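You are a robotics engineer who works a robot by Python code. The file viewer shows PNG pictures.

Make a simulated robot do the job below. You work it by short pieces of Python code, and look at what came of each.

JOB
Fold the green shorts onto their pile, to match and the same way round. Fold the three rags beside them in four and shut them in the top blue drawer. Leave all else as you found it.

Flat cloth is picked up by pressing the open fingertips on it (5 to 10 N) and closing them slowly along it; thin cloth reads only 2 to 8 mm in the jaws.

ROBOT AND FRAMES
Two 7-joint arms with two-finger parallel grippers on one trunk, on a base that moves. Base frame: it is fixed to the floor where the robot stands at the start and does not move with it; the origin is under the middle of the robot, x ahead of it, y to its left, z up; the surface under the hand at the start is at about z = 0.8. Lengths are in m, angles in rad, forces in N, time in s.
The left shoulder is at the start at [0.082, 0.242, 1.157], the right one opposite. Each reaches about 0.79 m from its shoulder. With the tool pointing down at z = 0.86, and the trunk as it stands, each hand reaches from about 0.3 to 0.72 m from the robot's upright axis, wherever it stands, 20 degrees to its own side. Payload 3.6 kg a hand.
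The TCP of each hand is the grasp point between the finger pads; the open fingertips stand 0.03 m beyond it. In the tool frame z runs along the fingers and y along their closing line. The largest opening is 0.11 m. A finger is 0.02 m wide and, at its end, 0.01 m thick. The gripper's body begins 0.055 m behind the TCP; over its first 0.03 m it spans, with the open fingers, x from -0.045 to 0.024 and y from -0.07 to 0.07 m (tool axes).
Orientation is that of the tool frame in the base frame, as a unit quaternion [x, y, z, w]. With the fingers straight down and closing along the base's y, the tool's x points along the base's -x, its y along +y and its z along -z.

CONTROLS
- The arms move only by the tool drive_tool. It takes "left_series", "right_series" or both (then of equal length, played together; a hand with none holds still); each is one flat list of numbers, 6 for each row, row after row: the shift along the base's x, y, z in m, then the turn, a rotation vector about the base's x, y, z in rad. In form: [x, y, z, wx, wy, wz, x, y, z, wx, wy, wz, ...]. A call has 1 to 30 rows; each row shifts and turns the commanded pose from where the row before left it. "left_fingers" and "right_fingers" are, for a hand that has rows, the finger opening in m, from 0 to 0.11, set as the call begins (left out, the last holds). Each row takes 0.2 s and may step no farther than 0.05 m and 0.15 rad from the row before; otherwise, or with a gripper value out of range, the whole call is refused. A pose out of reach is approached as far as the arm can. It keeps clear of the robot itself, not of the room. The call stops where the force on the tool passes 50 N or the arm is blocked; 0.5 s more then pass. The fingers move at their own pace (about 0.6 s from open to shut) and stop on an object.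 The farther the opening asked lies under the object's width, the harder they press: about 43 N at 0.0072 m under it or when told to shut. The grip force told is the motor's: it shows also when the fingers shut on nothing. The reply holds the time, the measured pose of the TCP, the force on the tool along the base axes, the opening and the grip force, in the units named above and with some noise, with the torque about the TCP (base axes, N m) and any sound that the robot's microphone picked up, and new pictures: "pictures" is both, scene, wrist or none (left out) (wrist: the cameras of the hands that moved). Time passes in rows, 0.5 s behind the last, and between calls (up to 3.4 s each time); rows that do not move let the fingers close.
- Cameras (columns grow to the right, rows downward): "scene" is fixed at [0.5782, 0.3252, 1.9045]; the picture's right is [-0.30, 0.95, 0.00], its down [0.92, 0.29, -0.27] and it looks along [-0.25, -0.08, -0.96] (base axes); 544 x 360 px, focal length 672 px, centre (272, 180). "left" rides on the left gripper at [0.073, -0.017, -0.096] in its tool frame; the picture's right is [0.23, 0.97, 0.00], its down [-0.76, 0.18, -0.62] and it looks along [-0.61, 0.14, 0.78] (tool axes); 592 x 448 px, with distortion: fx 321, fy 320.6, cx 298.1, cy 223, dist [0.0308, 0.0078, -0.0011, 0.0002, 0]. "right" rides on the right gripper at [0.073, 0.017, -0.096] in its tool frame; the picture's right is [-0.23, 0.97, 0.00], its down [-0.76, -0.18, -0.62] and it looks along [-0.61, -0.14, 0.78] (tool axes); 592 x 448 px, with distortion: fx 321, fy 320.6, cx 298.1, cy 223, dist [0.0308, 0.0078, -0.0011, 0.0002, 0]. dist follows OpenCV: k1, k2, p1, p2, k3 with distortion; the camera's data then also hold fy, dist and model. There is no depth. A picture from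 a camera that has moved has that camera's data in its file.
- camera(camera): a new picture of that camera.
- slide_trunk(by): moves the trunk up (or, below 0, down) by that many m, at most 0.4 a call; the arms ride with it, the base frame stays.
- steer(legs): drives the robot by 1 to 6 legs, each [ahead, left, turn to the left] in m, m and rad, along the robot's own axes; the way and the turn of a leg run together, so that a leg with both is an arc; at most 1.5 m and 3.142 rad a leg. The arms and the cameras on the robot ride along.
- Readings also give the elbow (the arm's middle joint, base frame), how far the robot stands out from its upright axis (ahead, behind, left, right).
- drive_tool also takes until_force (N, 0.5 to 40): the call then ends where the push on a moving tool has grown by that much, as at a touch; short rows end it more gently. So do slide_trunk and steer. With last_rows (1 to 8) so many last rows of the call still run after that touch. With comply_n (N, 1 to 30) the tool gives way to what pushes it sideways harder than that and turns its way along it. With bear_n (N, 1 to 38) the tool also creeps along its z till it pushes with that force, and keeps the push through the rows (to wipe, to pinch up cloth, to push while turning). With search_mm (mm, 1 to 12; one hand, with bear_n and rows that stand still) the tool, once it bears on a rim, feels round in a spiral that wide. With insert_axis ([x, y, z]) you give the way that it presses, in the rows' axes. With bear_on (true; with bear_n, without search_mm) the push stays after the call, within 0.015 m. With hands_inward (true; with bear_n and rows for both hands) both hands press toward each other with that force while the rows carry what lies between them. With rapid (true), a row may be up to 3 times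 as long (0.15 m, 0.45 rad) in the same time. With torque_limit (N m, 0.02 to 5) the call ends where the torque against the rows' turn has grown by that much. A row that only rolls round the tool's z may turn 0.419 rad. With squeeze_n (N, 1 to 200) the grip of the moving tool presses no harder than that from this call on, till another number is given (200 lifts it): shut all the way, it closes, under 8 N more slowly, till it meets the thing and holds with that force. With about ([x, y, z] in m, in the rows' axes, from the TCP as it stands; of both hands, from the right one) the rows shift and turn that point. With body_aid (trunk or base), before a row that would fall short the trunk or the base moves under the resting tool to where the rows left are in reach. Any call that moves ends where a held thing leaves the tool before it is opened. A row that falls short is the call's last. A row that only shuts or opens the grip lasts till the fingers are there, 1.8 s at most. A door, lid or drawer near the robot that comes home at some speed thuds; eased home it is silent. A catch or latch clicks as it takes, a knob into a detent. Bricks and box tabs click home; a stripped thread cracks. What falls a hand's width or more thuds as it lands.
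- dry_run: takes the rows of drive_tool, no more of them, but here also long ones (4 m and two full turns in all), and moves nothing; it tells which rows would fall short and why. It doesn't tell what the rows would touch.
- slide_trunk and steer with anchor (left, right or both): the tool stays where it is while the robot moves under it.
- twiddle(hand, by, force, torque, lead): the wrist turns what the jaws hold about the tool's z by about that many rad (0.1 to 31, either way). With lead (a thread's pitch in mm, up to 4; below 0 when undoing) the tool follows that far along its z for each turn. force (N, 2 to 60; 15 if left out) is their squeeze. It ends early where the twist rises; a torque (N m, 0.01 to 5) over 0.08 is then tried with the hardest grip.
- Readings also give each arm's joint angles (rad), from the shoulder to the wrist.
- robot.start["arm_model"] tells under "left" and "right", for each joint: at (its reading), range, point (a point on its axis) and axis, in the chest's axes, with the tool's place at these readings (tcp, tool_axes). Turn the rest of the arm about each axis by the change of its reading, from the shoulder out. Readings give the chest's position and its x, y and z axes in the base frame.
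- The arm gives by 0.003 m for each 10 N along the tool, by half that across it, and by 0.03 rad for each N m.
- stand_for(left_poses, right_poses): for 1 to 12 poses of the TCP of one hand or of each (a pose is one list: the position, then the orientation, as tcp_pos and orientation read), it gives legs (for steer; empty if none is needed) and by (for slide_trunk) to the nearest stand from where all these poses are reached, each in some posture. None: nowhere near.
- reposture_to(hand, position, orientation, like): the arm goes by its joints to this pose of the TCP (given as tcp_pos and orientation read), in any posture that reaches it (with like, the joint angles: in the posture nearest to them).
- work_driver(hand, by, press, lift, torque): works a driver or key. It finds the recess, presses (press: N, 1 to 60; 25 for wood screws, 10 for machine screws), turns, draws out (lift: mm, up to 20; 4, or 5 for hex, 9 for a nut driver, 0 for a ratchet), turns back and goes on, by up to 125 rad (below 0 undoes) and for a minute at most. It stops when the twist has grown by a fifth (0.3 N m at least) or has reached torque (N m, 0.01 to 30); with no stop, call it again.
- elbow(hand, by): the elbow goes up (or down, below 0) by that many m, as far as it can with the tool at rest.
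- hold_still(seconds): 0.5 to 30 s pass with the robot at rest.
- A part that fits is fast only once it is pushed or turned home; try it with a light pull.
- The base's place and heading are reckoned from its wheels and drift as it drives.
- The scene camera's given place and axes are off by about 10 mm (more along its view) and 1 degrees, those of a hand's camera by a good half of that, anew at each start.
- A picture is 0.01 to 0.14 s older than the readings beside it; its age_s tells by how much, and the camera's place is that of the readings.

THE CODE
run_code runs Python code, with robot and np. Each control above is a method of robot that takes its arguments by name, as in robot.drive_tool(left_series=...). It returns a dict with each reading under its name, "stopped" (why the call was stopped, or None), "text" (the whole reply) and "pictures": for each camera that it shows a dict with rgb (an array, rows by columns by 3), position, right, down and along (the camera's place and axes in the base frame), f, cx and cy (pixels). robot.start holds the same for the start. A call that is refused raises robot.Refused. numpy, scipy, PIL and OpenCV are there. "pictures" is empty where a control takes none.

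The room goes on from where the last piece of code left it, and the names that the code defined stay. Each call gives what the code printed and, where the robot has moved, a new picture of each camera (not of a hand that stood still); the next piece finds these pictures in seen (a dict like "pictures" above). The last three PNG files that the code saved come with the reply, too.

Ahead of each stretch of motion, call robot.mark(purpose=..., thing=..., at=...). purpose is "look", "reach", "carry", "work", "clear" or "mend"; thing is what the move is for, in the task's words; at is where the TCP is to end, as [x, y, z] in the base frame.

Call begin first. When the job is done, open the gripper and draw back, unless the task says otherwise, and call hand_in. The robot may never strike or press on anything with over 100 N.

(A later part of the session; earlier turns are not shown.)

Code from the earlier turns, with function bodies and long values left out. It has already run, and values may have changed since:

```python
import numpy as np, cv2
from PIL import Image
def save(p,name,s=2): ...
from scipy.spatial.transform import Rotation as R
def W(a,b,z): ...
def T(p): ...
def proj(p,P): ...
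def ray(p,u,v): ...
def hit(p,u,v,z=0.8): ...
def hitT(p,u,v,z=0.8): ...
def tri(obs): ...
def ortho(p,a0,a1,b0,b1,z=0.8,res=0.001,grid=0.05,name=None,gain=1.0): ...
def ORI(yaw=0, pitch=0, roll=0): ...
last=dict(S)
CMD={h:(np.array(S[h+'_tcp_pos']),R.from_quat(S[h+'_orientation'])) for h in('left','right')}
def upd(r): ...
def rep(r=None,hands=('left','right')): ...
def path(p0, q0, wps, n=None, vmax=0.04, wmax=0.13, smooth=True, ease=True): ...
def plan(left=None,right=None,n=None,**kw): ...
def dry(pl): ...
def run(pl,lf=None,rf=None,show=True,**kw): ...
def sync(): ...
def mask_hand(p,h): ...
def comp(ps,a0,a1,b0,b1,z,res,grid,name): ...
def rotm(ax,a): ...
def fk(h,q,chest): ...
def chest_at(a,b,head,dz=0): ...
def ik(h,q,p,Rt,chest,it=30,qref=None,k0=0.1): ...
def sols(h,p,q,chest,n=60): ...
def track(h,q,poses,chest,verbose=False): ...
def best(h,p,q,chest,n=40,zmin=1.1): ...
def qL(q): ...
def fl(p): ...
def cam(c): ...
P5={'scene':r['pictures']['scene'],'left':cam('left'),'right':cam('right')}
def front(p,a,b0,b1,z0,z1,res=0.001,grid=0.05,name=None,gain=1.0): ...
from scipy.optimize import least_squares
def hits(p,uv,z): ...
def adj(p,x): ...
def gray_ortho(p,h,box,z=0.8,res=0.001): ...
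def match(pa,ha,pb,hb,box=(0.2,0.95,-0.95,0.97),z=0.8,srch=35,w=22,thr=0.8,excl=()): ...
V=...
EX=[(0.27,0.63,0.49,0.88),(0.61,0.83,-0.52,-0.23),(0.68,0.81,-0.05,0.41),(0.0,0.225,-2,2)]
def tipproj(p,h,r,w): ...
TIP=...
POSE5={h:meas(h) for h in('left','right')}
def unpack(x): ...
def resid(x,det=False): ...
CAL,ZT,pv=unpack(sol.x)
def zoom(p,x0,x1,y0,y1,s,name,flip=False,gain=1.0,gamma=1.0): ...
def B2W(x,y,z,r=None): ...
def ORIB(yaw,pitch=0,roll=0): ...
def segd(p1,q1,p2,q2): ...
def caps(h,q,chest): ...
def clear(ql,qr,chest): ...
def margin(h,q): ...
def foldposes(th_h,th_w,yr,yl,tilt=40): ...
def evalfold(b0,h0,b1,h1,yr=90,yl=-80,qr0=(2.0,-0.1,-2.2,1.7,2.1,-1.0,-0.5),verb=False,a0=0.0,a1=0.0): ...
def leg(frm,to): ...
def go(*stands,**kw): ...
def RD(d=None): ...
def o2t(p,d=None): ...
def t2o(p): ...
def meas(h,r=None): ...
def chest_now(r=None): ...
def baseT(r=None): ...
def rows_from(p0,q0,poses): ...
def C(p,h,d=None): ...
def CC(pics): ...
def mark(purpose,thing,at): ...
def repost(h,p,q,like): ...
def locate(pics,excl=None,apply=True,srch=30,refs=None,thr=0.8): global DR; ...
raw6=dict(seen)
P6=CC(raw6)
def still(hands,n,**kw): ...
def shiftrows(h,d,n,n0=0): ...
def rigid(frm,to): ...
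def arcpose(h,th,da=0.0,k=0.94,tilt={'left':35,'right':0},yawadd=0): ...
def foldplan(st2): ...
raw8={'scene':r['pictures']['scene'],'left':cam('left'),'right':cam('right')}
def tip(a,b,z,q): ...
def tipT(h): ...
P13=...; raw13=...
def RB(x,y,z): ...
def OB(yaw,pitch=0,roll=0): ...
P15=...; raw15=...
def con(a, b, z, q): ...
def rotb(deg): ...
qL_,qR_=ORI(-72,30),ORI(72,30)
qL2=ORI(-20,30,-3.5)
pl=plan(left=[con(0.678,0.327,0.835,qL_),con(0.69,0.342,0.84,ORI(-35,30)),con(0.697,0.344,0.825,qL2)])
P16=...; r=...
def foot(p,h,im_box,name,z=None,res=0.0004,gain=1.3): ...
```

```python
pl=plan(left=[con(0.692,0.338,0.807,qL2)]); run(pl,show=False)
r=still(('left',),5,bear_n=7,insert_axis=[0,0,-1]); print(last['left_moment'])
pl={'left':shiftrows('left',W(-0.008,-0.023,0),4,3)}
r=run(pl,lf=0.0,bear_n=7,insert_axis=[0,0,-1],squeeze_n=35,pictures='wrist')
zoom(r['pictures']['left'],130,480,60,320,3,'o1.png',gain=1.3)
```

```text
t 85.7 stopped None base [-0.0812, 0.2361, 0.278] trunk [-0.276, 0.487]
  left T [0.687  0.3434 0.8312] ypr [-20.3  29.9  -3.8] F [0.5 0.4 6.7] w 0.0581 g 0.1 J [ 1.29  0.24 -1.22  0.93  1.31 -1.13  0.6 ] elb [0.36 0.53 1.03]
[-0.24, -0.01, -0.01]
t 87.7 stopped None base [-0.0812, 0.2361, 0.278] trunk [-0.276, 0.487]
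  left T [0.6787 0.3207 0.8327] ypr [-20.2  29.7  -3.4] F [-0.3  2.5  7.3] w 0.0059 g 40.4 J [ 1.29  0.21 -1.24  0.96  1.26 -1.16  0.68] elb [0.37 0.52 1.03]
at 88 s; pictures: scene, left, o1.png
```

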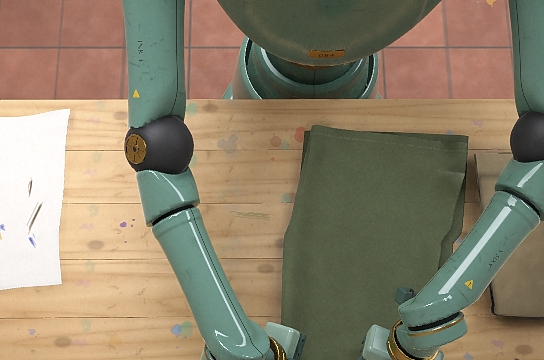

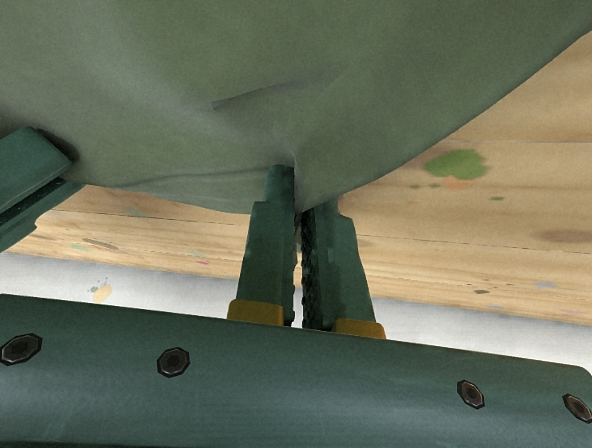

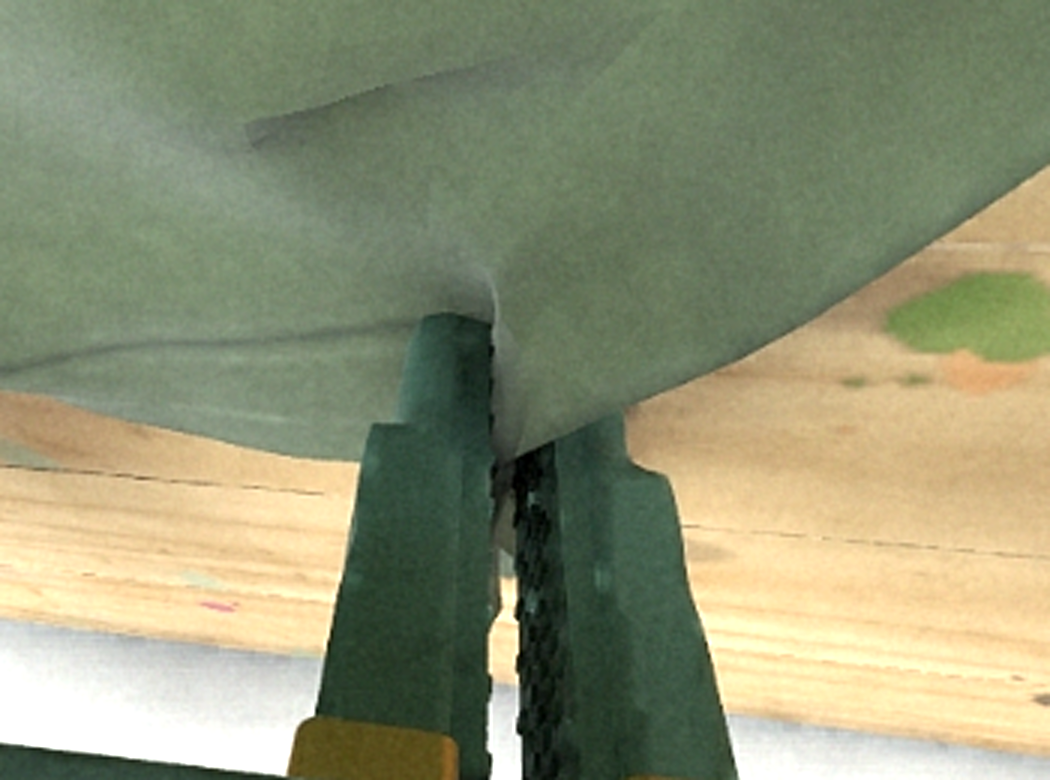

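```python
def conT(h): p,q=meas(h); return T(p+q.apply([0.01,0,0.03]))
gl,gr=conT('left'),conT('right'); print(gl,gr)
QL,QR=meas('left')[1],meas('right')[1]
def gp(a,b,z,q): return (W(a,b,z)-q.apply([0.01,0,0.03]),q)
pl=plan(left=[gp(gl[0]-0.015,gl[1]+0.002,0.828,QL),gp(0.466,gl[1]+0.006,1.012,rotb(10)*QL)],
        right=[gp(gr[0]-0.015,gr[1],0.828,QR),gp(0.466,gr[1],0.995,rotb(10)*QR)],vmax=0.035)
r=dry(pl)
if 'every' in r['text']:
    mark("work","fold the green shorts' waist towards the hems",W(0.3,0.315,0.84))
    r=run(pl,pictures='both')
```

```text
[0.68390596 0.31688473 0.80173389] [0.66480897 0.20079948 0.80378723]
every row is in reach
t 90.4 stopped None base [-0.0812, 0.2361, 0.278] trunk [-0.276, 0.487]
  left T [0.4562 0.3257 1.0378] ypr [-22.7  38.9   0.6] F [ 0.3 -2.5 -0.8] w 0.0057 g 40.5 J [ 1.54  0.63 -1.26  2.31  1.56 -1.93  1.8 ] elb [0.35 0.64 1.11]
  right T [0.4582 0.1949 1.0202] ypr [ 77.7  32.6 -11. ] F [0.  3.1 0.4] w 0.0044 g 42.6 J [ 1.33  0.61 -1.04  2.14  1.73 -1.72  0.62] elb [ 0.32 -0.16  1.07]
at 90 s; pictures: scene, right, left
```

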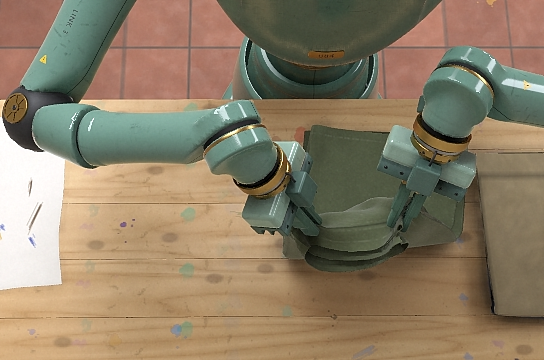

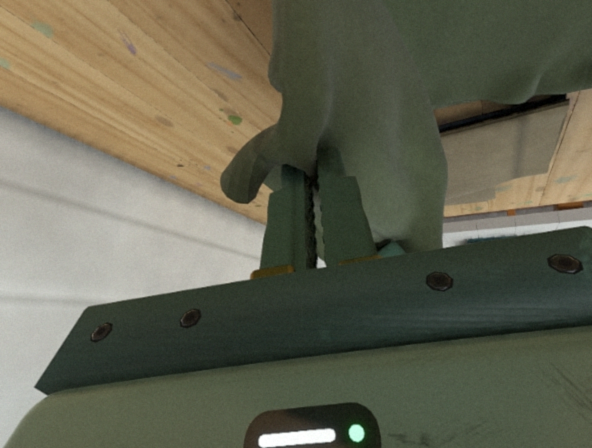

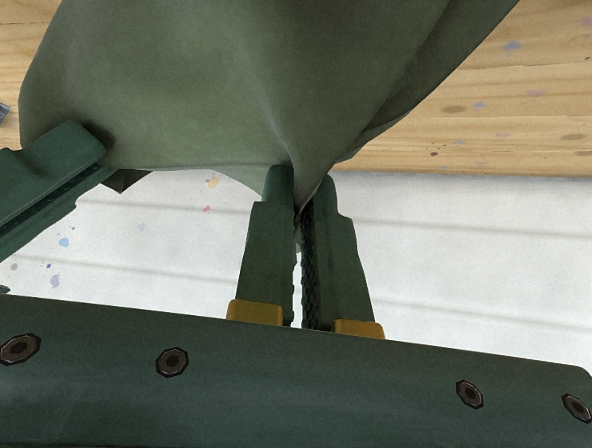

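```python
zoom(seen['scene'],250,500,100,300,5,'o1.png',gain=1.7)
ortho(C(seen['scene'],'scene'),0.15,0.65,0.1,0.62,z=ZT+0.005,name='o2.png',gain=1.5,res=0.0007)
```

```text
at 90 s; pictures: o1.png, o2.png
```

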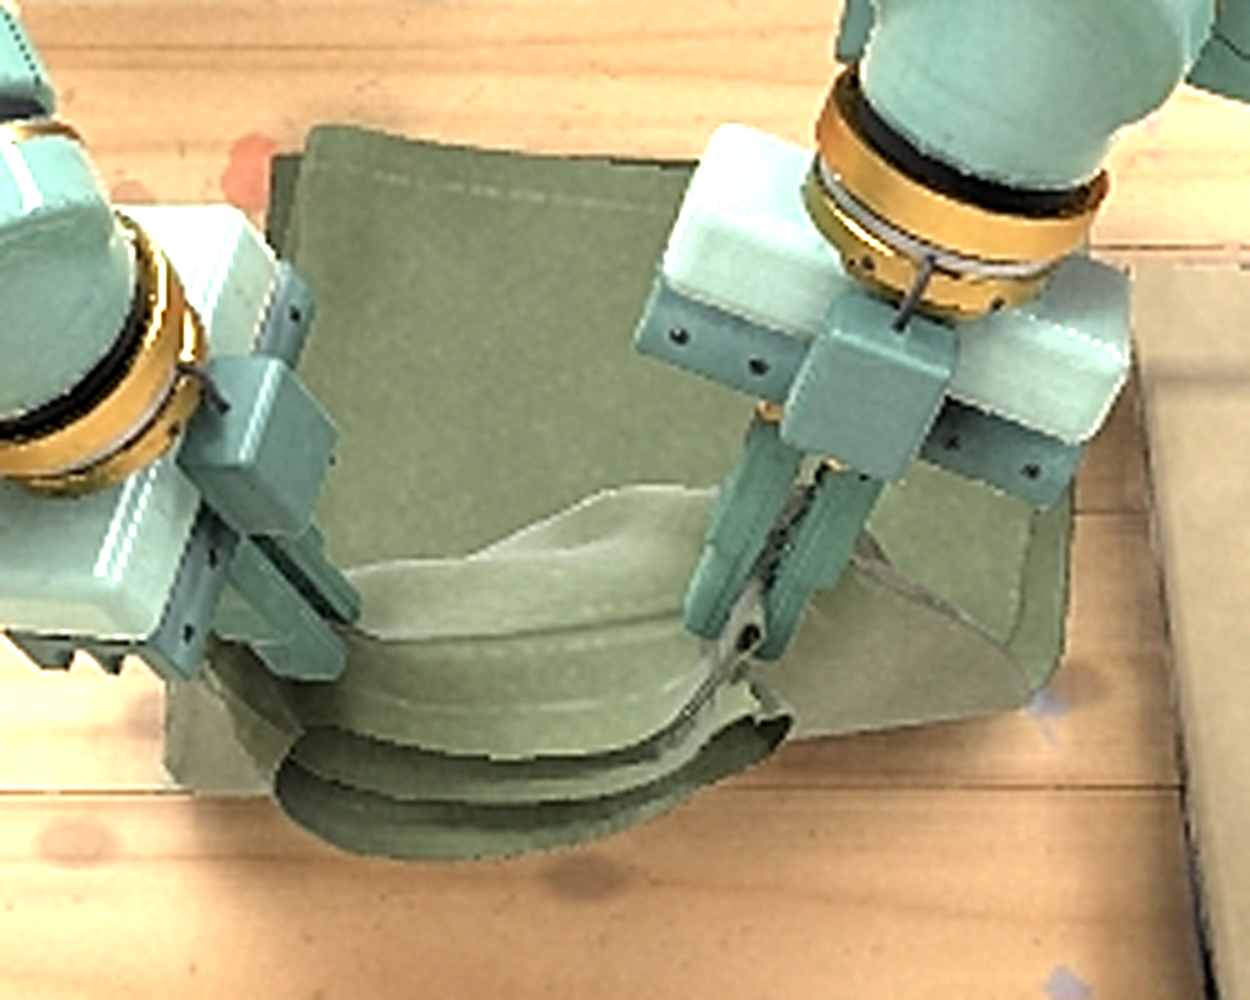

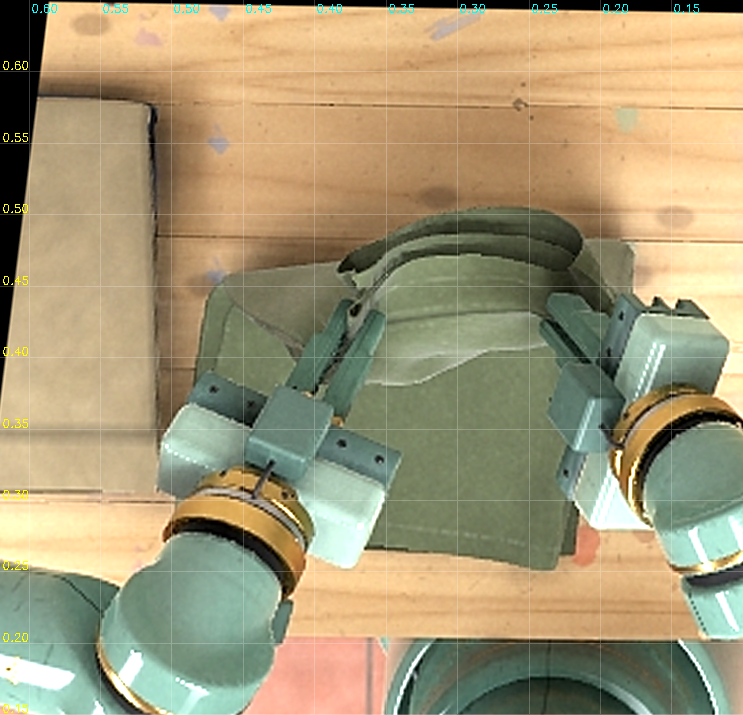

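```python
def handpts(h,pq):
    p,q=pq; s=-1 if h=='left' else 1
    b=[[x,y,z] for x in(-0.045,0.024) for y in(-0.07,0.07) for z in(-0.055,-0.12)]
    c=[[0.081+x,s*0.019+y,-0.106+z] for x in(-.019,.019) for y in(-.019,.019) for z in(-.019,.019)]
    w=[[0.055*np.cos(t),0.055*np.sin(t),z] for t in np.arange(0,6.28,0.8) for z in(-0.14,-0.24)]
    return T(p+q.apply(np.array(b+c+w)))
def lowest(h,poses,amin=0.19):
    P=np.vstack([handpts(h,x) for x in poses]); P=P[P[:,0]>amin]
    return P[P[:,2].argmin()].round(3) if len(P) else None
mark("work","fold the green shorts' waist towards the hems",W(0.28,0.315,0.85))
r=go((-0.175,0.26,0),anchor='both'); print(conT('left'),conT('right'))
def foldpl(al,ar):
    return plan(left=[gp(0.43,0.317,0.985,rotb(14)*QL),gp(al+0.025,0.317,0.858,rotb(33)*QL),gp(al,0.317,0.835,rotb(36)*QL)],
        right=[gp(0.43,0.201,0.968,rotb(13)*QR),gp(ar+0.025,0.201,0.858,rotb(28)*QR),gp(ar,0.201,0.836,rotb(30)*QR)],vmax=0.03)
pl=foldpl(0.283,0.297); print([lowest(h,pl[h]) for h in pl]); r=dry(pl)
```

```text
legs [[-0.17, 0.016, -0.009]] base [-0.175  0.259 -0.094]
t 94.6 stopped None base [-0.2487, 0.2046, 0.267] trunk [-0.276, 0.487]
  left T [0.4583 0.3243 1.0371] ypr [-22.9  39.    0.7] F [ 0.6 -2.3 -0.9] w 0.0057 g 40.5 J [ 1.5   0.42 -1.16  1.62  1.4  -1.64  1.18] elb [0.21 0.6  1.1 ]
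  right T [0.4609 0.1934 1.0198] ypr [ 77.5  32.6 -11.2] F [0.2 2.7 0.1] w 0.0044 g 43.1 J [ 1.42  0.37 -0.96  1.37  1.74 -1.64  0.02] elb [ 0.18 -0.08  1.08]
[0.46868364 0.32031449 1.00750328] [0.46821001 0.19938709 0.98961291]
[array([0.19 , 0.37 , 0.864]), array([0.201, 0.083, 0.844])]
every row is in reach
at 95 s; pictures: scene
```

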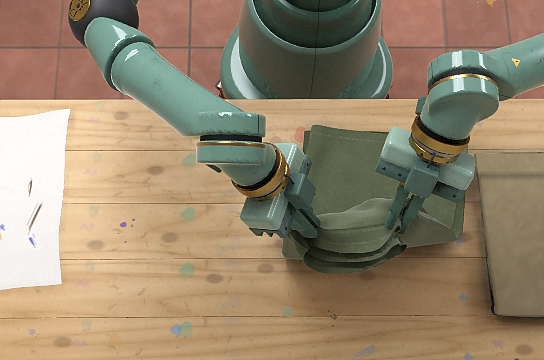

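```python
def foldpl(al,ar):
    return plan(left=[gp(0.43,0.317,0.98,rotb(16)*QL),gp(al+0.025,0.317,0.856,rotb(42)*QL),gp(al,0.317,0.836,rotb(46)*QL)],
        right=[gp(0.43,0.201,0.965,rotb(15)*QR),gp(ar+0.025,0.201,0.856,rotb(36)*QR),gp(ar,0.201,0.837,rotb(40)*QR)],vmax=0.03)
pl=foldpl(0.288,0.300); print([lowest(h,pl[h]) for h in pl]); r=dry(pl)
if 'every' in r['text'] and min(lowest(h,pl[h])[2] for h in pl)>0.812:
    r=run(pl,pictures='both')
    ortho(C(r['pictures']['scene'],'scene'),0.1,0.65,0.1,0.62,z=ZT+0.01,name='o2.png',gain=1.5,res=0.0007)
```

```text
[array([0.194, 0.276, 0.841]), array([0.204, 0.083, 0.828])]
every row is in reach
t 97.7 stopped None base [-0.2486, 0.2047, 0.267] trunk [-0.276, 0.487]
  left T [0.2619 0.3202 0.8543] ypr [-54.9  68.5  39.1] F [1.4 1.  1.8] w 0.0057 g 40.0 J [ 0.83  0.6  -1.63  2.16 -0.17 -1.63  1.79] elb [0.09 0.65 0.94]
  right T [0.2772 0.1948 0.8594] ypr [ 98.4  34.2 -47.6] F [0.4 0.3 0. ] w 0.0042 g 43.1 J [ 0.61  0.68 -1.06  2.22  0.43 -1.13  0.21] elb [ 0.01 -0.16  0.93]
at 98 s; pictures: scene, right, left, o2.png
```

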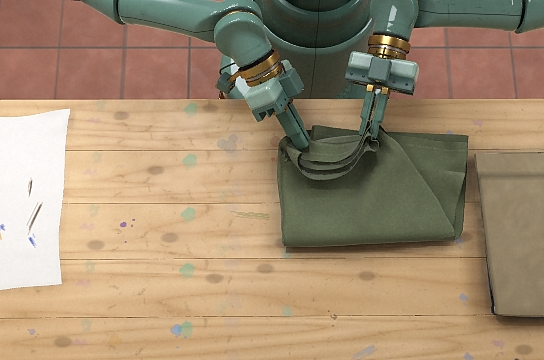

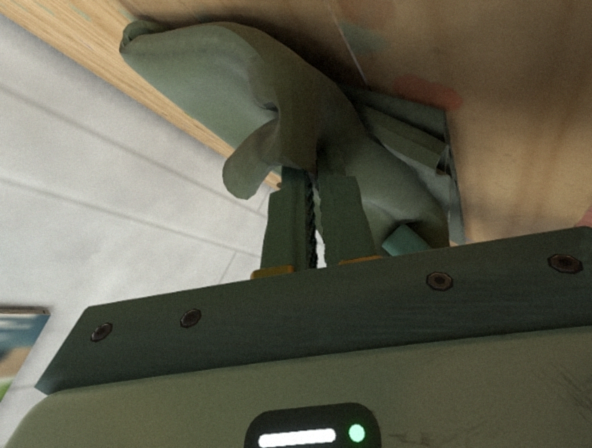

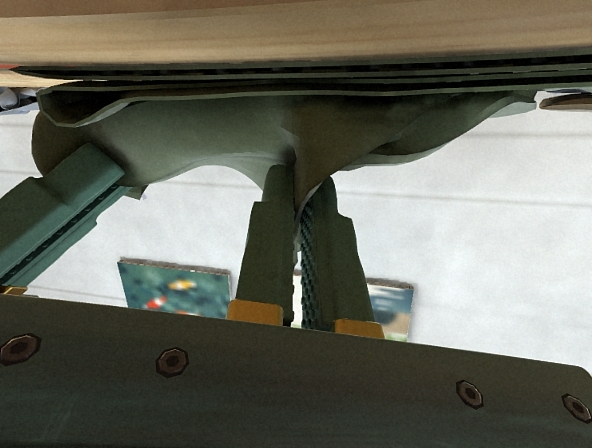

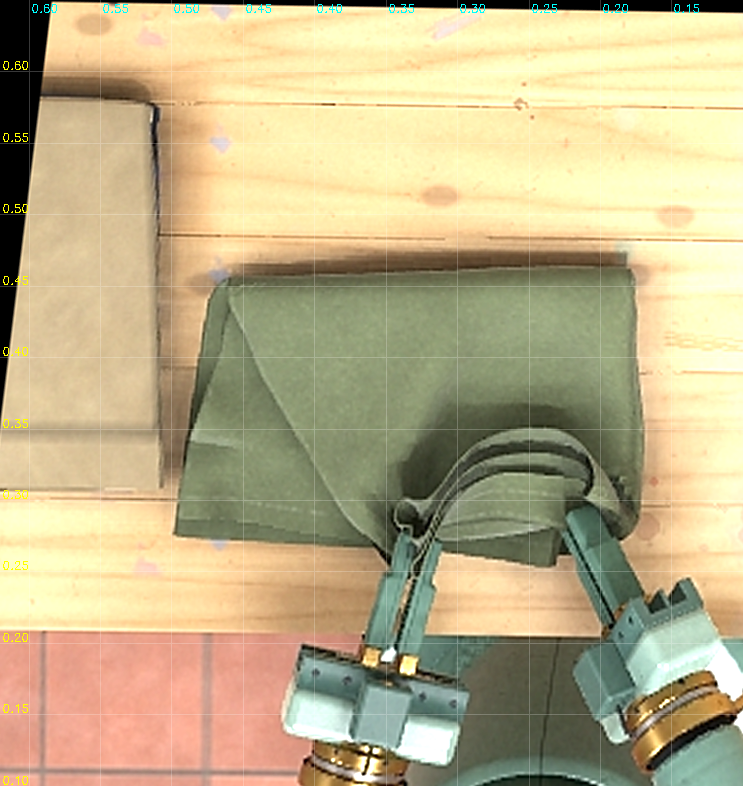

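```python
cl,cr=CMD['left'],CMD['right']
pl=plan(left=[(cl[0]+W(-0.02,0.008,0.004),cl[1]),(W(0.25,0.37,0.93),ORI(-40,35)),(W(0.27,0.42,1.0),ORI(-55,8))],
        right=[(cr[0]+W(-0.02,-0.005,0.008),cr[1]),(W(0.26,0.15,0.93),ORI(85,25,-20)),(W(0.28,0.10,1.0),ORI(65,8))],vmax=0.035)
pl={h:[CMD[h]]*2+pl[h] for h in pl}
print([lowest(h,pl[h]) for h in pl]); r=dry(pl)
if 'every' in r['text']:
    mark("clear","the green shorts",pl['left'][-1][0])
    r=run(pl,lf=0.04,rf=0.04,pictures='both'); raw17=r['pictures']
    ortho(C(r['pictures']['scene'],'scene'),0.1,0.65,0.1,0.62,z=ZT+0.01,name='o2.png',gain=1.5,res=0.0007)
```

```text
[array([0.226, 0.405, 0.863]), array([0.204, 0.083, 0.828])]
every row is in reach
t 102.0 stopped None base [-0.2486, 0.2047, 0.267] trunk [-0.276, 0.487]
  left T [0.2691 0.4197 1.    ] ypr [-55.3   8.    0.2] F [ 0.1 -0.  -0.1] w 0.0397 g 0.0 J [ 1.74  0.82 -1.47  2.1   2.16 -1.85  0.91] elb [0.16 0.71 1.16]
  right T [0.2786 0.0996 1.0005] ypr [65.   8.2  0.1] F [ 0.1 -0.1  0.1] w 0.0401 g 0.1 J [ 1.5   0.75 -1.17  2.04  2.22 -2.12  0.82] elb [ 0.13 -0.18  1.11]
at 102 s; pictures: scene, right, left, o2.png
```

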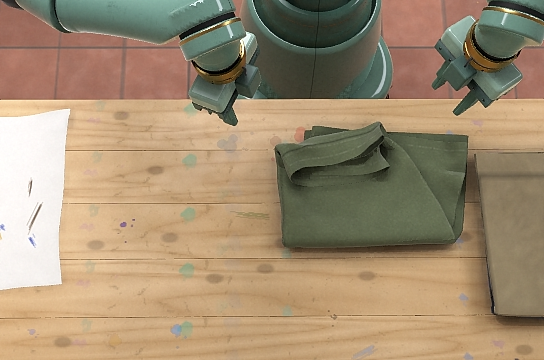

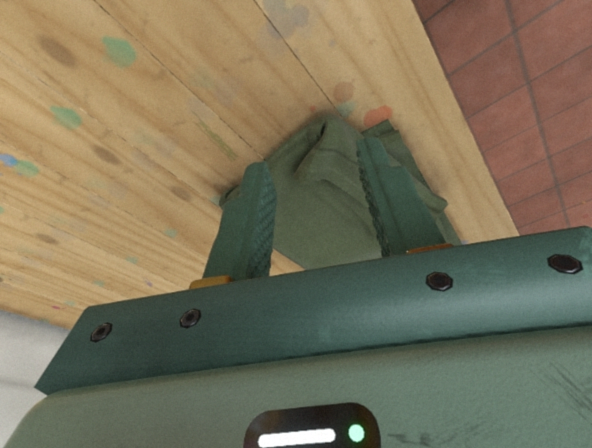

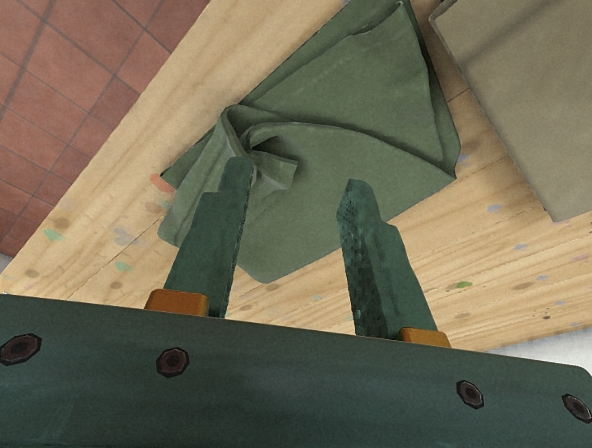

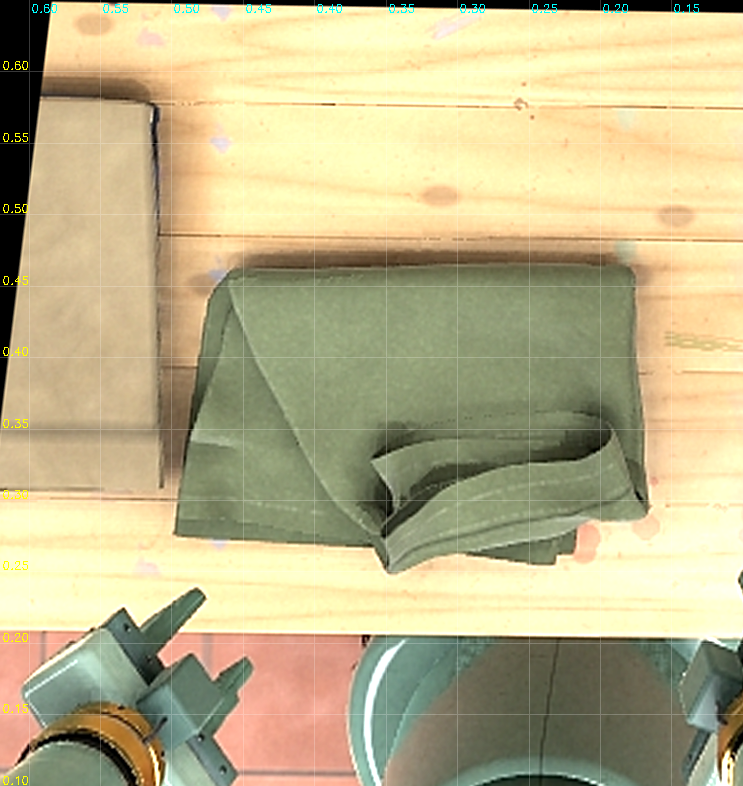

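```python
mark("reach","the cross fold of the green shorts",W(0.44,0.42,0.84))
r=go((-0.012,0.49,7))
raw18={'scene':r['pictures']['scene'],'left':cam('left'),'right':cam('right')}
EXS=EX+[(0.2,0.49,0.14,0.52)]
locate(raw18,excl=EXS,srch=25); P18=CC(raw18)
comp([mask_hand(P18['left'],'left'),mask_hand(P18['right'],'right')],0.2,0.9,0.1,0.95,ZT,0.0008,0.05,'o1.png')
```

```text
legs [[0.177, 0.221, 0.124]] base [-0.013  0.49   6.151]
t 105.0 stopped None base [-0.1532, 0.47, 0.376] trunk [-0.276, 0.487]
  left T [0.4099 0.6941 1.0012] ypr [-48.9   8.1   0.3] F [-0.1  0.  -0.1] w 0.0397 g 0.2 J [ 1.74  0.82 -1.47  2.1   2.16 -1.85  0.91] elb [0.28 0.96 1.16]
  right T [0.4544 0.3775 1.0003] ypr [71.4  8.3  0.1] F [ 0.3 -0.5  0.4] w 0.0401 g 0.0 J [ 1.49  0.75 -1.17  2.04  2.22 -2.12  0.83] elb [0.35 0.08 1.11]
n 94 inl 61 shift [-0.0004  0.0067  0.    ] deg 0.39 at [0.75 0.53 0.  ]
   right 29 [0.0089 0.0073 0.    ]
   left 65 [-0.0013  0.0057  0.    ]
DR [0.0138 0.0015 0.0393] base [-0.013  0.491  6.545]
at 105 s; pictures: scene, right, left, o1.png
```

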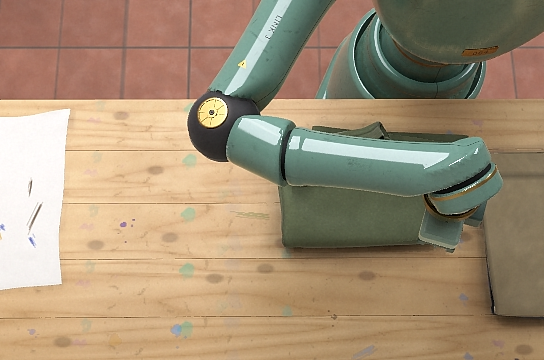

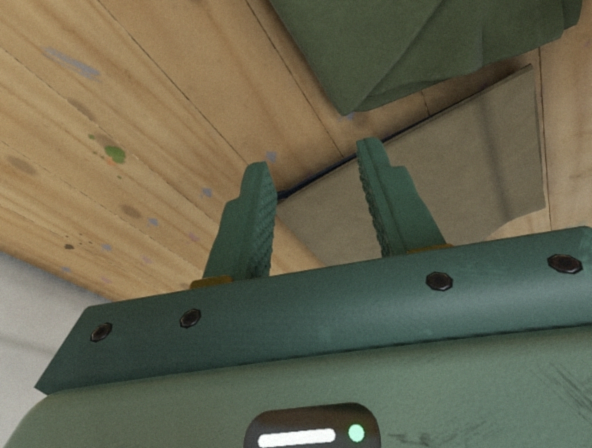

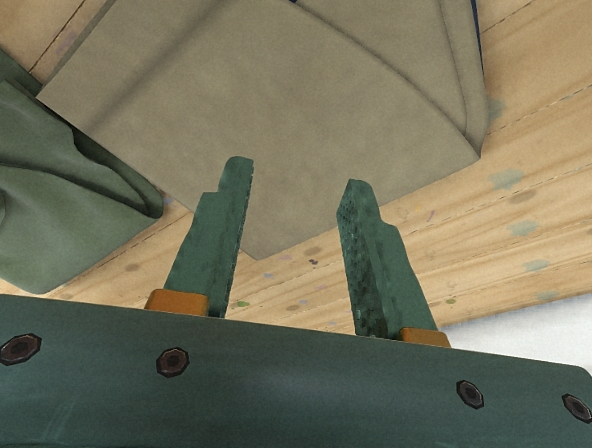

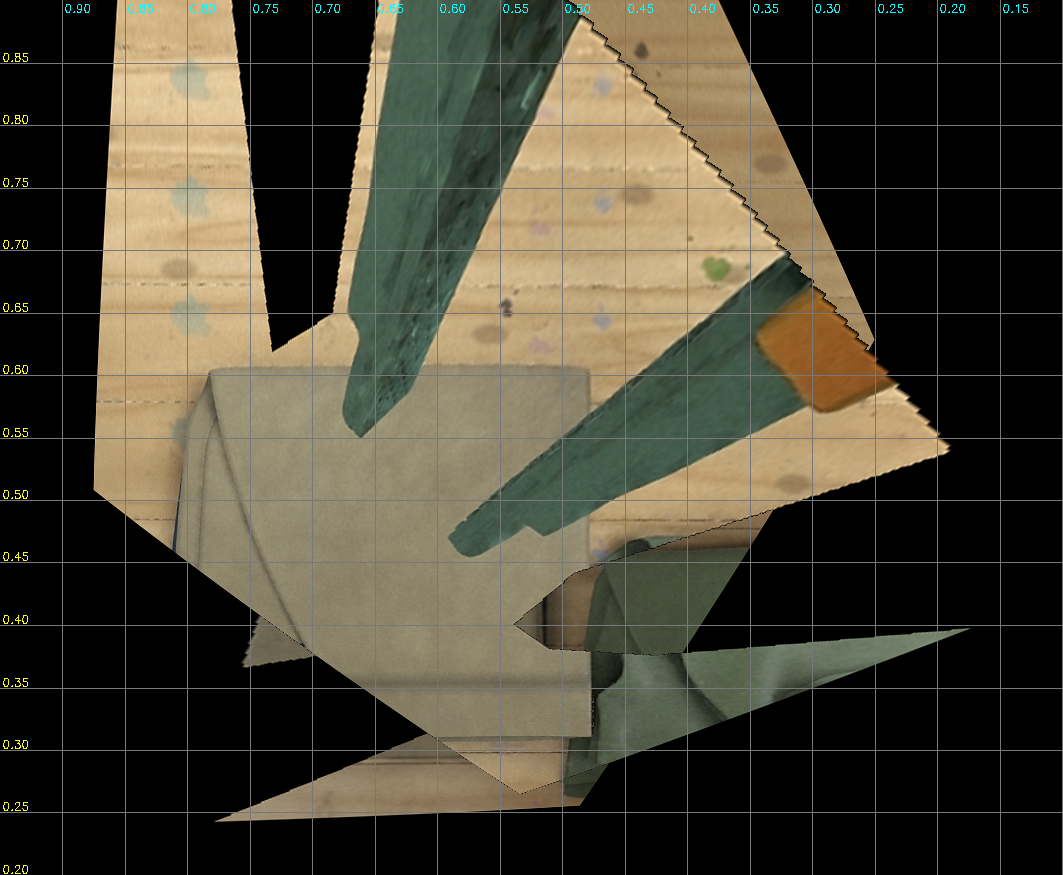

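```python
def drift_of(pc,raw,h):   # recover the drift used for a converted picture
    q=adj(raw,CAL[h]); th=np.arctan2(pc['along'][1],pc['along'][0])-np.arctan2(q['along'][1],q['along'][0]); th=(th+np.pi)%(2*np.pi)-np.pi
    t=pc['position']-R.from_euler('z',th).apply(q['position']); return np.array([t[0],t[1],th])
VV=[(p,h,0) for p,h in V]+[(raw8['scene'],'scene',0)]
GD=[np.zeros(3)]
for raw,pc in((raw6,P6),(raw13,P13),(raw15,P15),(raw18,P18)):
    GD.append(drift_of(pc['left'],raw['left'],'left')); VV+=[(raw[h],h,len(GD)-1) for h in('left','right')]
VC=[C(p,h,GD[g]) for p,h,g in VV]
EXA=[(0.25,0.66,0.45,0.90),(0.61,0.83,-0.52,-0.23),(0.0,0.225,-2,2),(0.93,2,-2,2)]
MT2=[]
for i in range(len(VV)):
    for j in range(i+1,len(VV)):
        if VV[i][1]=='scene' and VV[j][1]=='scene': continue
        ex=list(EXA)
        early=lambda k: k<7 or VV[k][2]==1
        if early(i) and early(j): ex+=[(0.68,0.81,-0.05,0.41)]
        elif early(i) or early(j): ex+=[(0.2,0.78,-0.17,0.53)]
        elif VV[i][2]==4 or VV[j][2]==4:
            ex+=[(0.2,0.78,0.12,0.53)]
        else: ex+=[(0.2,0.78,0.12,0.53)]
        m=match(VC[i],VV[i][1],VC[j],VV[j][1],z=ZT,excl=ex,srch=18,thr=0.8)
        if len(m)>=3: MT2.append((i,j,m))
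print(len(MT2),sum(len(m[2]) for m in MT2))
NG=len(GD)
def views2(x):
    c={'scene':x[0:6],'left':x[6:12],'right':x[12:18]}; gd=np.vstack([np.zeros(3),x[19:19+3*(NG-1)].reshape(-1,3)]); pv=x[19+3*(NG-1):].reshape(-1,6); out=[]
    for k,(p,h,g) in enumerate(VV):
        q=adj(p,c[h])
        if h!='scene':
            q=adj(q,pv[k]); Rm=RD(gd[g]).as_matrix(); q['position']=Rm@q['position']+[gd[g][0],gd[g][1],0]
            for kk in('right','down','along'): q[kk]=Rm@q[kk]
        out.append(q)
    return c,gd,pv,out
def resid2(x):
    c,gd,pv,Vs=views2(x); z=x[18]; out=[]
    for i,j,m in MT2:
        out.append((hits(Vs[i],m[:,0],z)-hits(Vs[j],m[:,1],z))[:,:2].ravel()/0.0015/max(1,np.sqrt(len(m)/10)))
    for h in TIP:
        p=adj(P5[h],c[h]); pos,q=POSE5[h]
        for X,uv in TIP[h]: out.append((proj(p,pos+q.apply(X))-uv)/2.0)
    out.append(c['scene']/[0.01,0.01,0.02,0.017,0.017,0.017]*0.7)
    for h in('left','right'): out.append(c[h]/[0.006,0.006,0.008,0.011,0.011,0.011]*0.7)
    out.append((pv/[0.002,0.002,0.002,0.004,0.004,0.004]).ravel()); out.append([(z-0.799)/0.003])
    return np.concatenate(out)
x0=np.r_[CAL['scene'],CAL['left'],CAL['right'],ZT,np.ravel(GD[1:]),np.zeros(6*len(VV))]
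sol2=least_squares(resid2,x0,loss='soft_l1',f_scale=1.5,x_scale=0.005,max_nfev=25)
c2,gd2,pv2,Vs2=views2(sol2.x); print({k:v.round(4) for k,v in c2.items()},sol2.x[18]); print((gd2-GD).round(4))
for k,(p,h,g) in enumerate(VV): print(h,g,pv2[k].round(4))
```

```text
33 736
{'scene': array([ 0.0001, -0.0036,  0.0062, -0.008 ,  0.0199,  0.0153]), 'left': array([ 0.0013, -0.0063,  0.0066,  0.0023, -0.0021,  0.0131]), 'right': array([-0.0075,  0.0043, -0.0069, -0.0076, -0.0093,  0.0118])} 0.7975673107003789
[[ 0.      0.      0.    ]
 [-0.0018  0.0028 -0.0041]
 [ 0.0001 -0.0079  0.006 ]
 [-0.0077  0.005  -0.0091]
 [ 0.0055 -0.0005  0.0019]]
scene 0 [ 0.  0. -0.  0. -0.  0.]
left 0 [-0.0008 -0.0022 -0.0001  0.0032 -0.0011 -0.0019]
left 0 [-0.0006 -0.0004  0.0029  0.002   0.0028  0.0028]
left 0 [-0.001  -0.0001 -0.0009 -0.004   0.      0.0024]
right 0 [-0.0005  0.0018  0.0001 -0.0006  0.0014  0.0016]
right 0 [ 0.0006 -0.0011 -0.0011  0.0033  0.0013  0.0022]
right 0 [ 0.0004  0.0002 -0.0009 -0.0013 -0.0021 -0.0008]
scene 0 [ 0. -0. -0.  0.  0.  0.]
left 1 [-0.0003 -0.0011  0.0004  0.0012  0.      0.0012]
right 1 [ 0.0005  0.0002  0.0003 -0.0019 -0.0008 -0.0013]
left 2 [-0.      0.0006 -0.0006 -0.0011 -0.001  -0.0009]
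right 2 [-0.  0.  0.  0.  0. -0.]
left 3 [-0.0004  0.0001 -0.0003 -0.0014 -0.0024 -0.0023]
right 3 [ 0.0003  0.0013 -0.0005 -0.0015  0.0003  0.0006]
left 4 [-0.0006 -0.0003 -0.      0.0017 -0.001  -0.    ]
right 4 [-0.0003  0.0007  0.0002  0.0007 -0.0003  0.0003]
at 105 s; pictures: none, as the robot has not moved
```

```python
CAL={k:v.copy() for k,v in c2.items()}; ZT=0.798; DR=gd2[4].copy(); sync()
REF=[(Vs2[k],VV[k][1]) for k in range(len(VV))]
l18,r18,l1,sc=Vs2[-2],Vs2[-1],Vs2[2],Vs2[0]
for nm,obs in(('waist at centre fold',[(l18,36,97),(r18,533,64),(l1,375,141),(sc,474.5,153.5)]),('far right',[(l18,257,261),(l1,193.5,154),(r18,278,201)]),('far left',[(l18,479,158),(l1,227,279)]),('waist left',[(r18,542,211),(l1,363.5,241)])):
    X,e=tri(obs); print(nm,T(X).round(4),np.round(e,1))
ortho(l1,0.25,0.65,0.45,0.9,z=0.825,res=0.0006,grid=0.02,name='o1.png')
ortho(C(raw17['scene'],'scene'),0.2,0.55,0.1,0.55,z=0.815,res=0.0006,grid=0.02,name='o2.png',gain=1.4)
print(baseT())
```

```text
waist at centre fold [0.3136 0.501  0.823 ] [3.3 7.8 1.2 1.6]
far right [0.5733 0.5076 0.826 ] [4.2 1.6 6.6]
far left [0.5765 0.7763 0.8263] [0.9 0.4]
waist left [0.3166 0.6849 0.8312] [0.4 0.2]
(np.float64(-0.008558778784249698), np.float64(0.4888196222973557), np.float64(6.651343843483558))
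at 105 s; pictures: o1.png, o2.png
```

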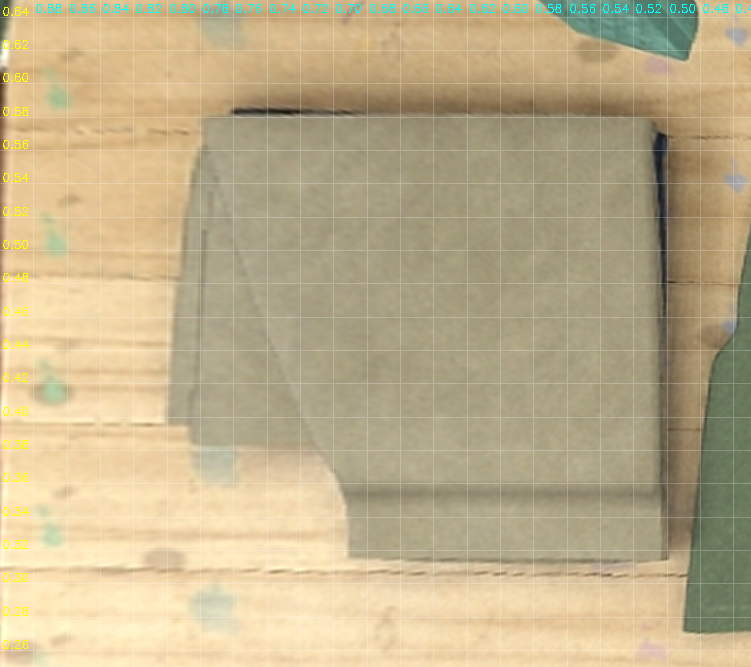

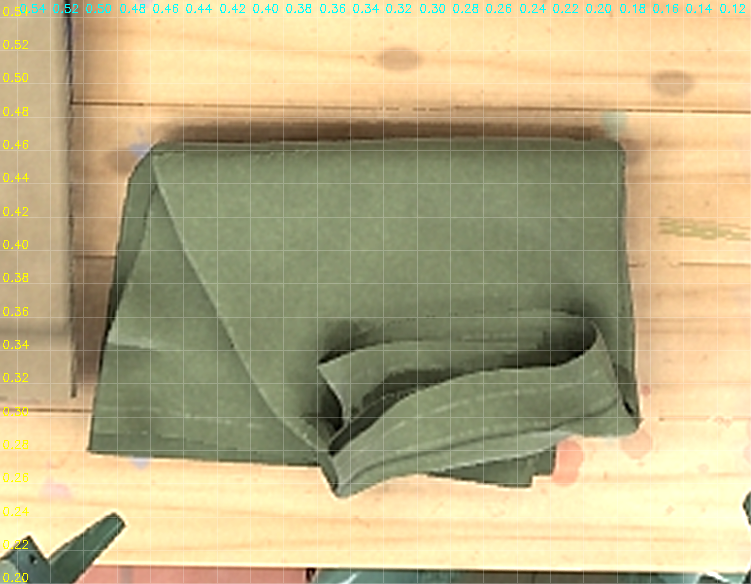

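```python
qL3,qR3=rotb(-9)*ORI(-90,0),rotb(-9)*ORI(90,0)
vL,vR=ORI(-90,0),ORI(90,0)
pl=plan(left=[tip(0.445,0.44,0.90,qL3),tip(0.445,0.40,0.835,qL3)],right=[tip(0.445,0.215,0.90,qR3),tip(0.445,0.215,0.835,qR3)],vmax=0.045)
ext={h:[tip(0.445,b,0.805,q),tip(0.42,b,0.805,q),tip(0.38,b,0.93,q),tip(0.36,b,1.07,q),tip(0.33,b+0.16,1.08,q),tip(0.30,b+0.32,1.08,q),tip(0.40,b+0.32,0.97,q),tip(0.535,b+0.32,0.84,q),tip(0.56,b+0.32,0.84,q)] for h,b,q in(('left',0.40,qL3),('right',0.215,qR3))}
print(len(pl['left'])); r=dry({h:pl[h]+ext[h] for h in pl})
```

```text
10
every row is in reach
at 105 s; pictures: scene
```

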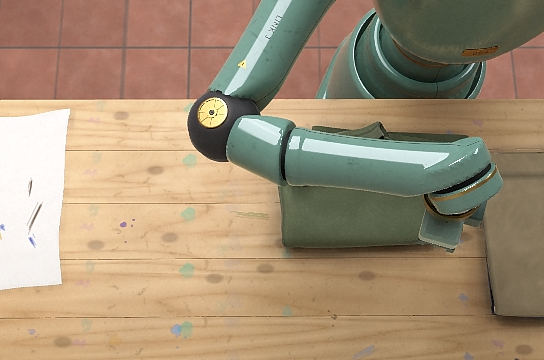

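```python
mark("reach","the cross fold of the green shorts",W(0.445,0.40,0.835))
r=run(pl,lf=0.058,rf=0.058,pictures='both'); P19=CC(r['pictures'])
a=foot(P19['left'],'left',(0.34,0.54,0.3,0.5),None,z=0.81); b=foot(P19['right'],'right',(0.34,0.54,0.12,0.32),None,z=0.81,gain=1.8)
Image.fromarray(np.hstack([a,b])).save('o1.png')
```

```text
t 108.1 stopped None base [-0.1533, 0.4698, 0.376] trunk [-0.276, 0.487]
  left T [0.4501 0.3995 0.8645] ypr [-90.2  -0.2  -9. ] F [-0.1  0.   0. ] w 0.0578 g 0.0 J [ 1.45 -0.3  -1.54  0.96  2.04 -1.92  0.19] elb [0.34 0.64 1.08]
  right T [0.451  0.2159 0.8644] ypr [89.7  0.1  9.1] F [0.2 0.  0.4] w 0.0581 g 0.1 J [ 1.05  1.06 -1.05  1.9   2.06 -2.07  0.01] elb [0.26 0.01 1.06]
at 108 s; pictures: scene, right, left, o1.png
```

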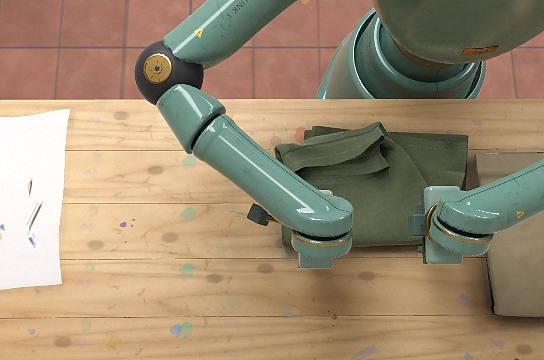

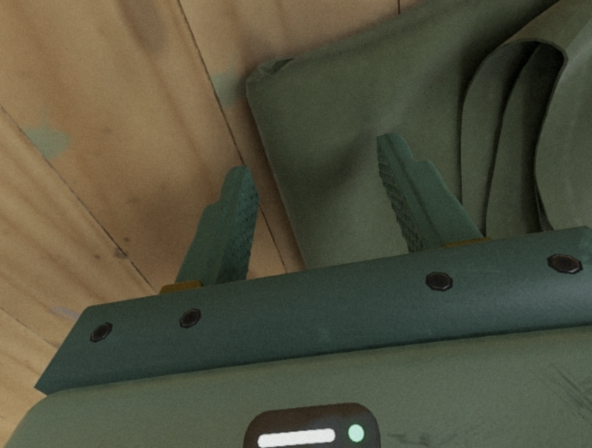

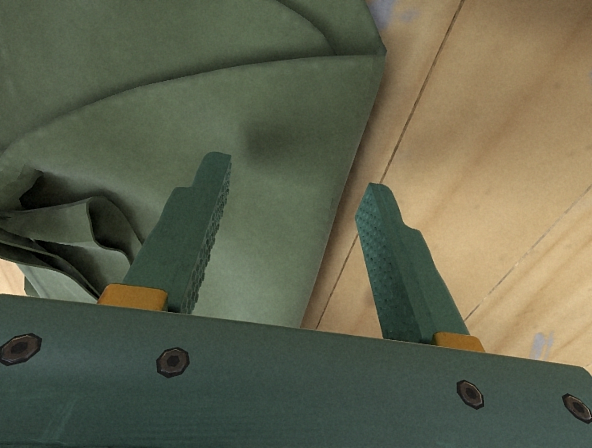

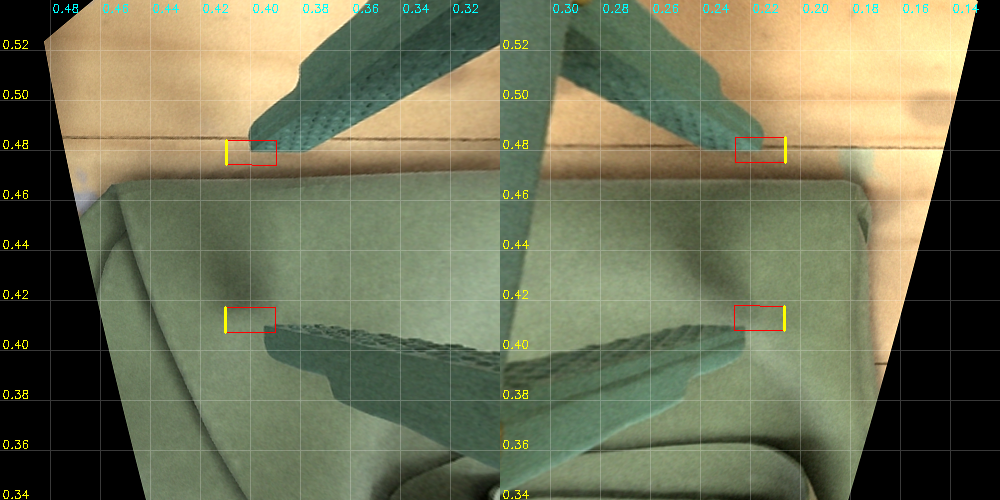

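```python
pl=plan(left=[tip(0.445,0.40,0.810,qL3)],right=[tip(0.446,0.213,0.810,qR3)],vmax=0.02); run(pl)
r=still(('left','right'),6,bear_n=7,insert_axis=[0,0,-1]); print(T(np.array(last['left_moment'])),T(np.array(last['right_moment'])),tipT('left'),tipT('right'))
mark("work","pinch the cross fold of the green shorts",CMD['left'][0])
pl={'left':shiftrows('left',W(-0.019,0,0.001),4,3),'right':shiftrows('right',W(-0.019,0,0.001),4,3)}
r=run(pl,lf=0.0,rf=0.0,bear_n=7,insert_axis=[0,0,-1],squeeze_n=35,pictures='wrist'); print(tipT('left'),tipT('right'))
```

```text
t 109.1 stopped None base [-0.1533, 0.4698, 0.376] trunk [-0.276, 0.487]
  left T [0.4503 0.3998 0.8392] ypr [-90.2  -0.2  -9.1] F [-0.2 -0.3  0.2] w 0.0578 g 0.1 J [ 1.4  -0.31 -1.55  0.91  1.98 -1.87  0.14] elb [0.34 0.64 1.06]
  right T [0.4527 0.214  0.8392] ypr [89.7  0.1  9.1] F [0.2 0.2 0.9] w 0.0581 g 0.0 J [ 0.99  1.04 -1.04  1.86  1.98 -2.01 -0.05] elb [0.25 0.01 1.05]
t 110.5 stopped None base [-0.1532, 0.4698, 0.376] trunk [-0.276, 0.487]
  left T [0.4499 0.3998 0.834 ] ypr [-90.3  -0.2  -8.6] F [0.8 0.4 7. ] w 0.0576 g 0.0 J [ 1.39 -0.31 -1.56  0.9   1.96 -1.86  0.13] elb [0.34 0.63 1.06]
  right T [0.4521 0.2136 0.8337] ypr [89.6 -0.   8.7] F [0.2 0.4 6. ] w 0.058 g 0.1 J [ 0.97  1.04 -1.04  1.86  1.95 -1.99 -0.07] elb [0.25 0.01 1.05]
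[ 0.02006563 -0.20517644 -0.02      ] [-0.00527517 -0.05071659 -0.02      ] [0.44540086 0.39994353 0.80433432] [0.44755485 0.21360191 0.80404339]
t 112.9 stopped None base [-0.1533, 0.4699, 0.376] trunk [-0.276, 0.487]
  left T [0.4318 0.3997 0.8376] ypr [-90.2   0.3  -8.8] F [ 2.1  0.5 12.5] w 0.011 g 30.8 J [ 1.39 -0.27 -1.57  1.04  1.97 -1.86  0.21] elb [0.34 0.65 1.06]
  right T [0.4337 0.2155 0.8351] ypr [89.9  0.3  8.9] F [2.  1.5 6.8] w 0.0076 g 33.9 J [ 0.95  1.08 -1.04  1.93  1.95 -1.97 -0.04] elb [0.24 0.   1.05]
[0.42723293 0.3995324  0.8079524 ] [0.42911443 0.21560624 0.80546014]
at 113 s; pictures: scene, right, left
```

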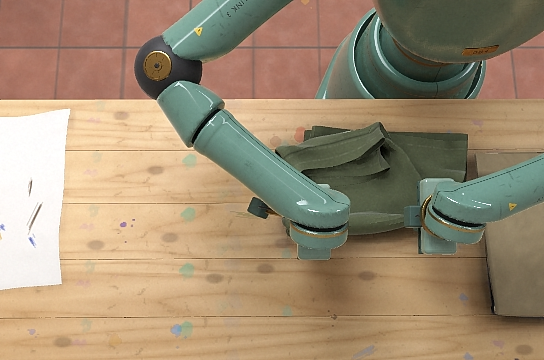

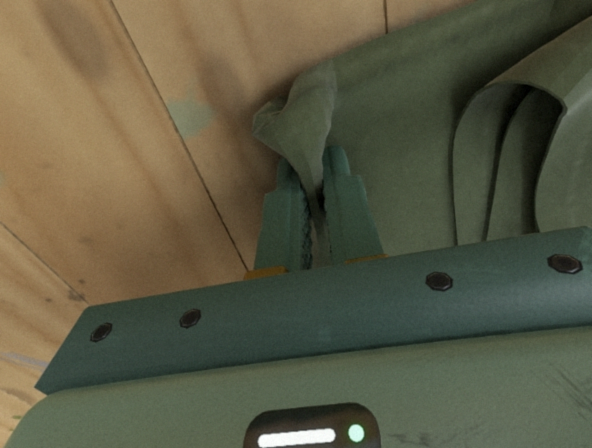

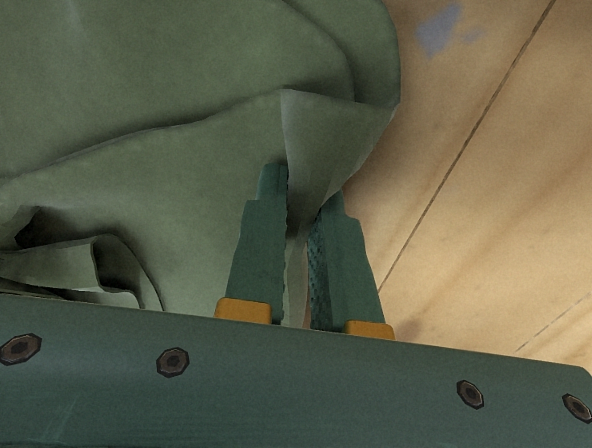

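```python
pl=plan(left=[tip(0.422,0.3995,0.84,qL3),tip(0.36,0.3995,0.98,qL3),tip(0.35,0.3995,1.09,qL3)],right=[tip(0.424,0.2156,0.84,qR3),tip(0.36,0.2156,0.98,qR3),tip(0.35,0.2156,1.09,qR3)],vmax=0.035)
r=dry(pl)
if 'every' in r['text']:
    mark("carry","the folded green shorts to their pile",W(0.54,0.72,0.87))
    r=run(pl,pictures='both'); P20=CC(r['pictures'])
    zoom(P20['scene'],230,520,50,260,4,'o1.png',gain=1.5)
```

```text
right hand would fall short: row 11 (row 11: joint 1, 5 at its end (1 is at the shoulder); short by 0.009 m and 0.0 rad; another posture of the arm reaches the last pose; with body_aid the robot looks for a place from which the rows are in reach)
at 113 s; pictures: scene
```

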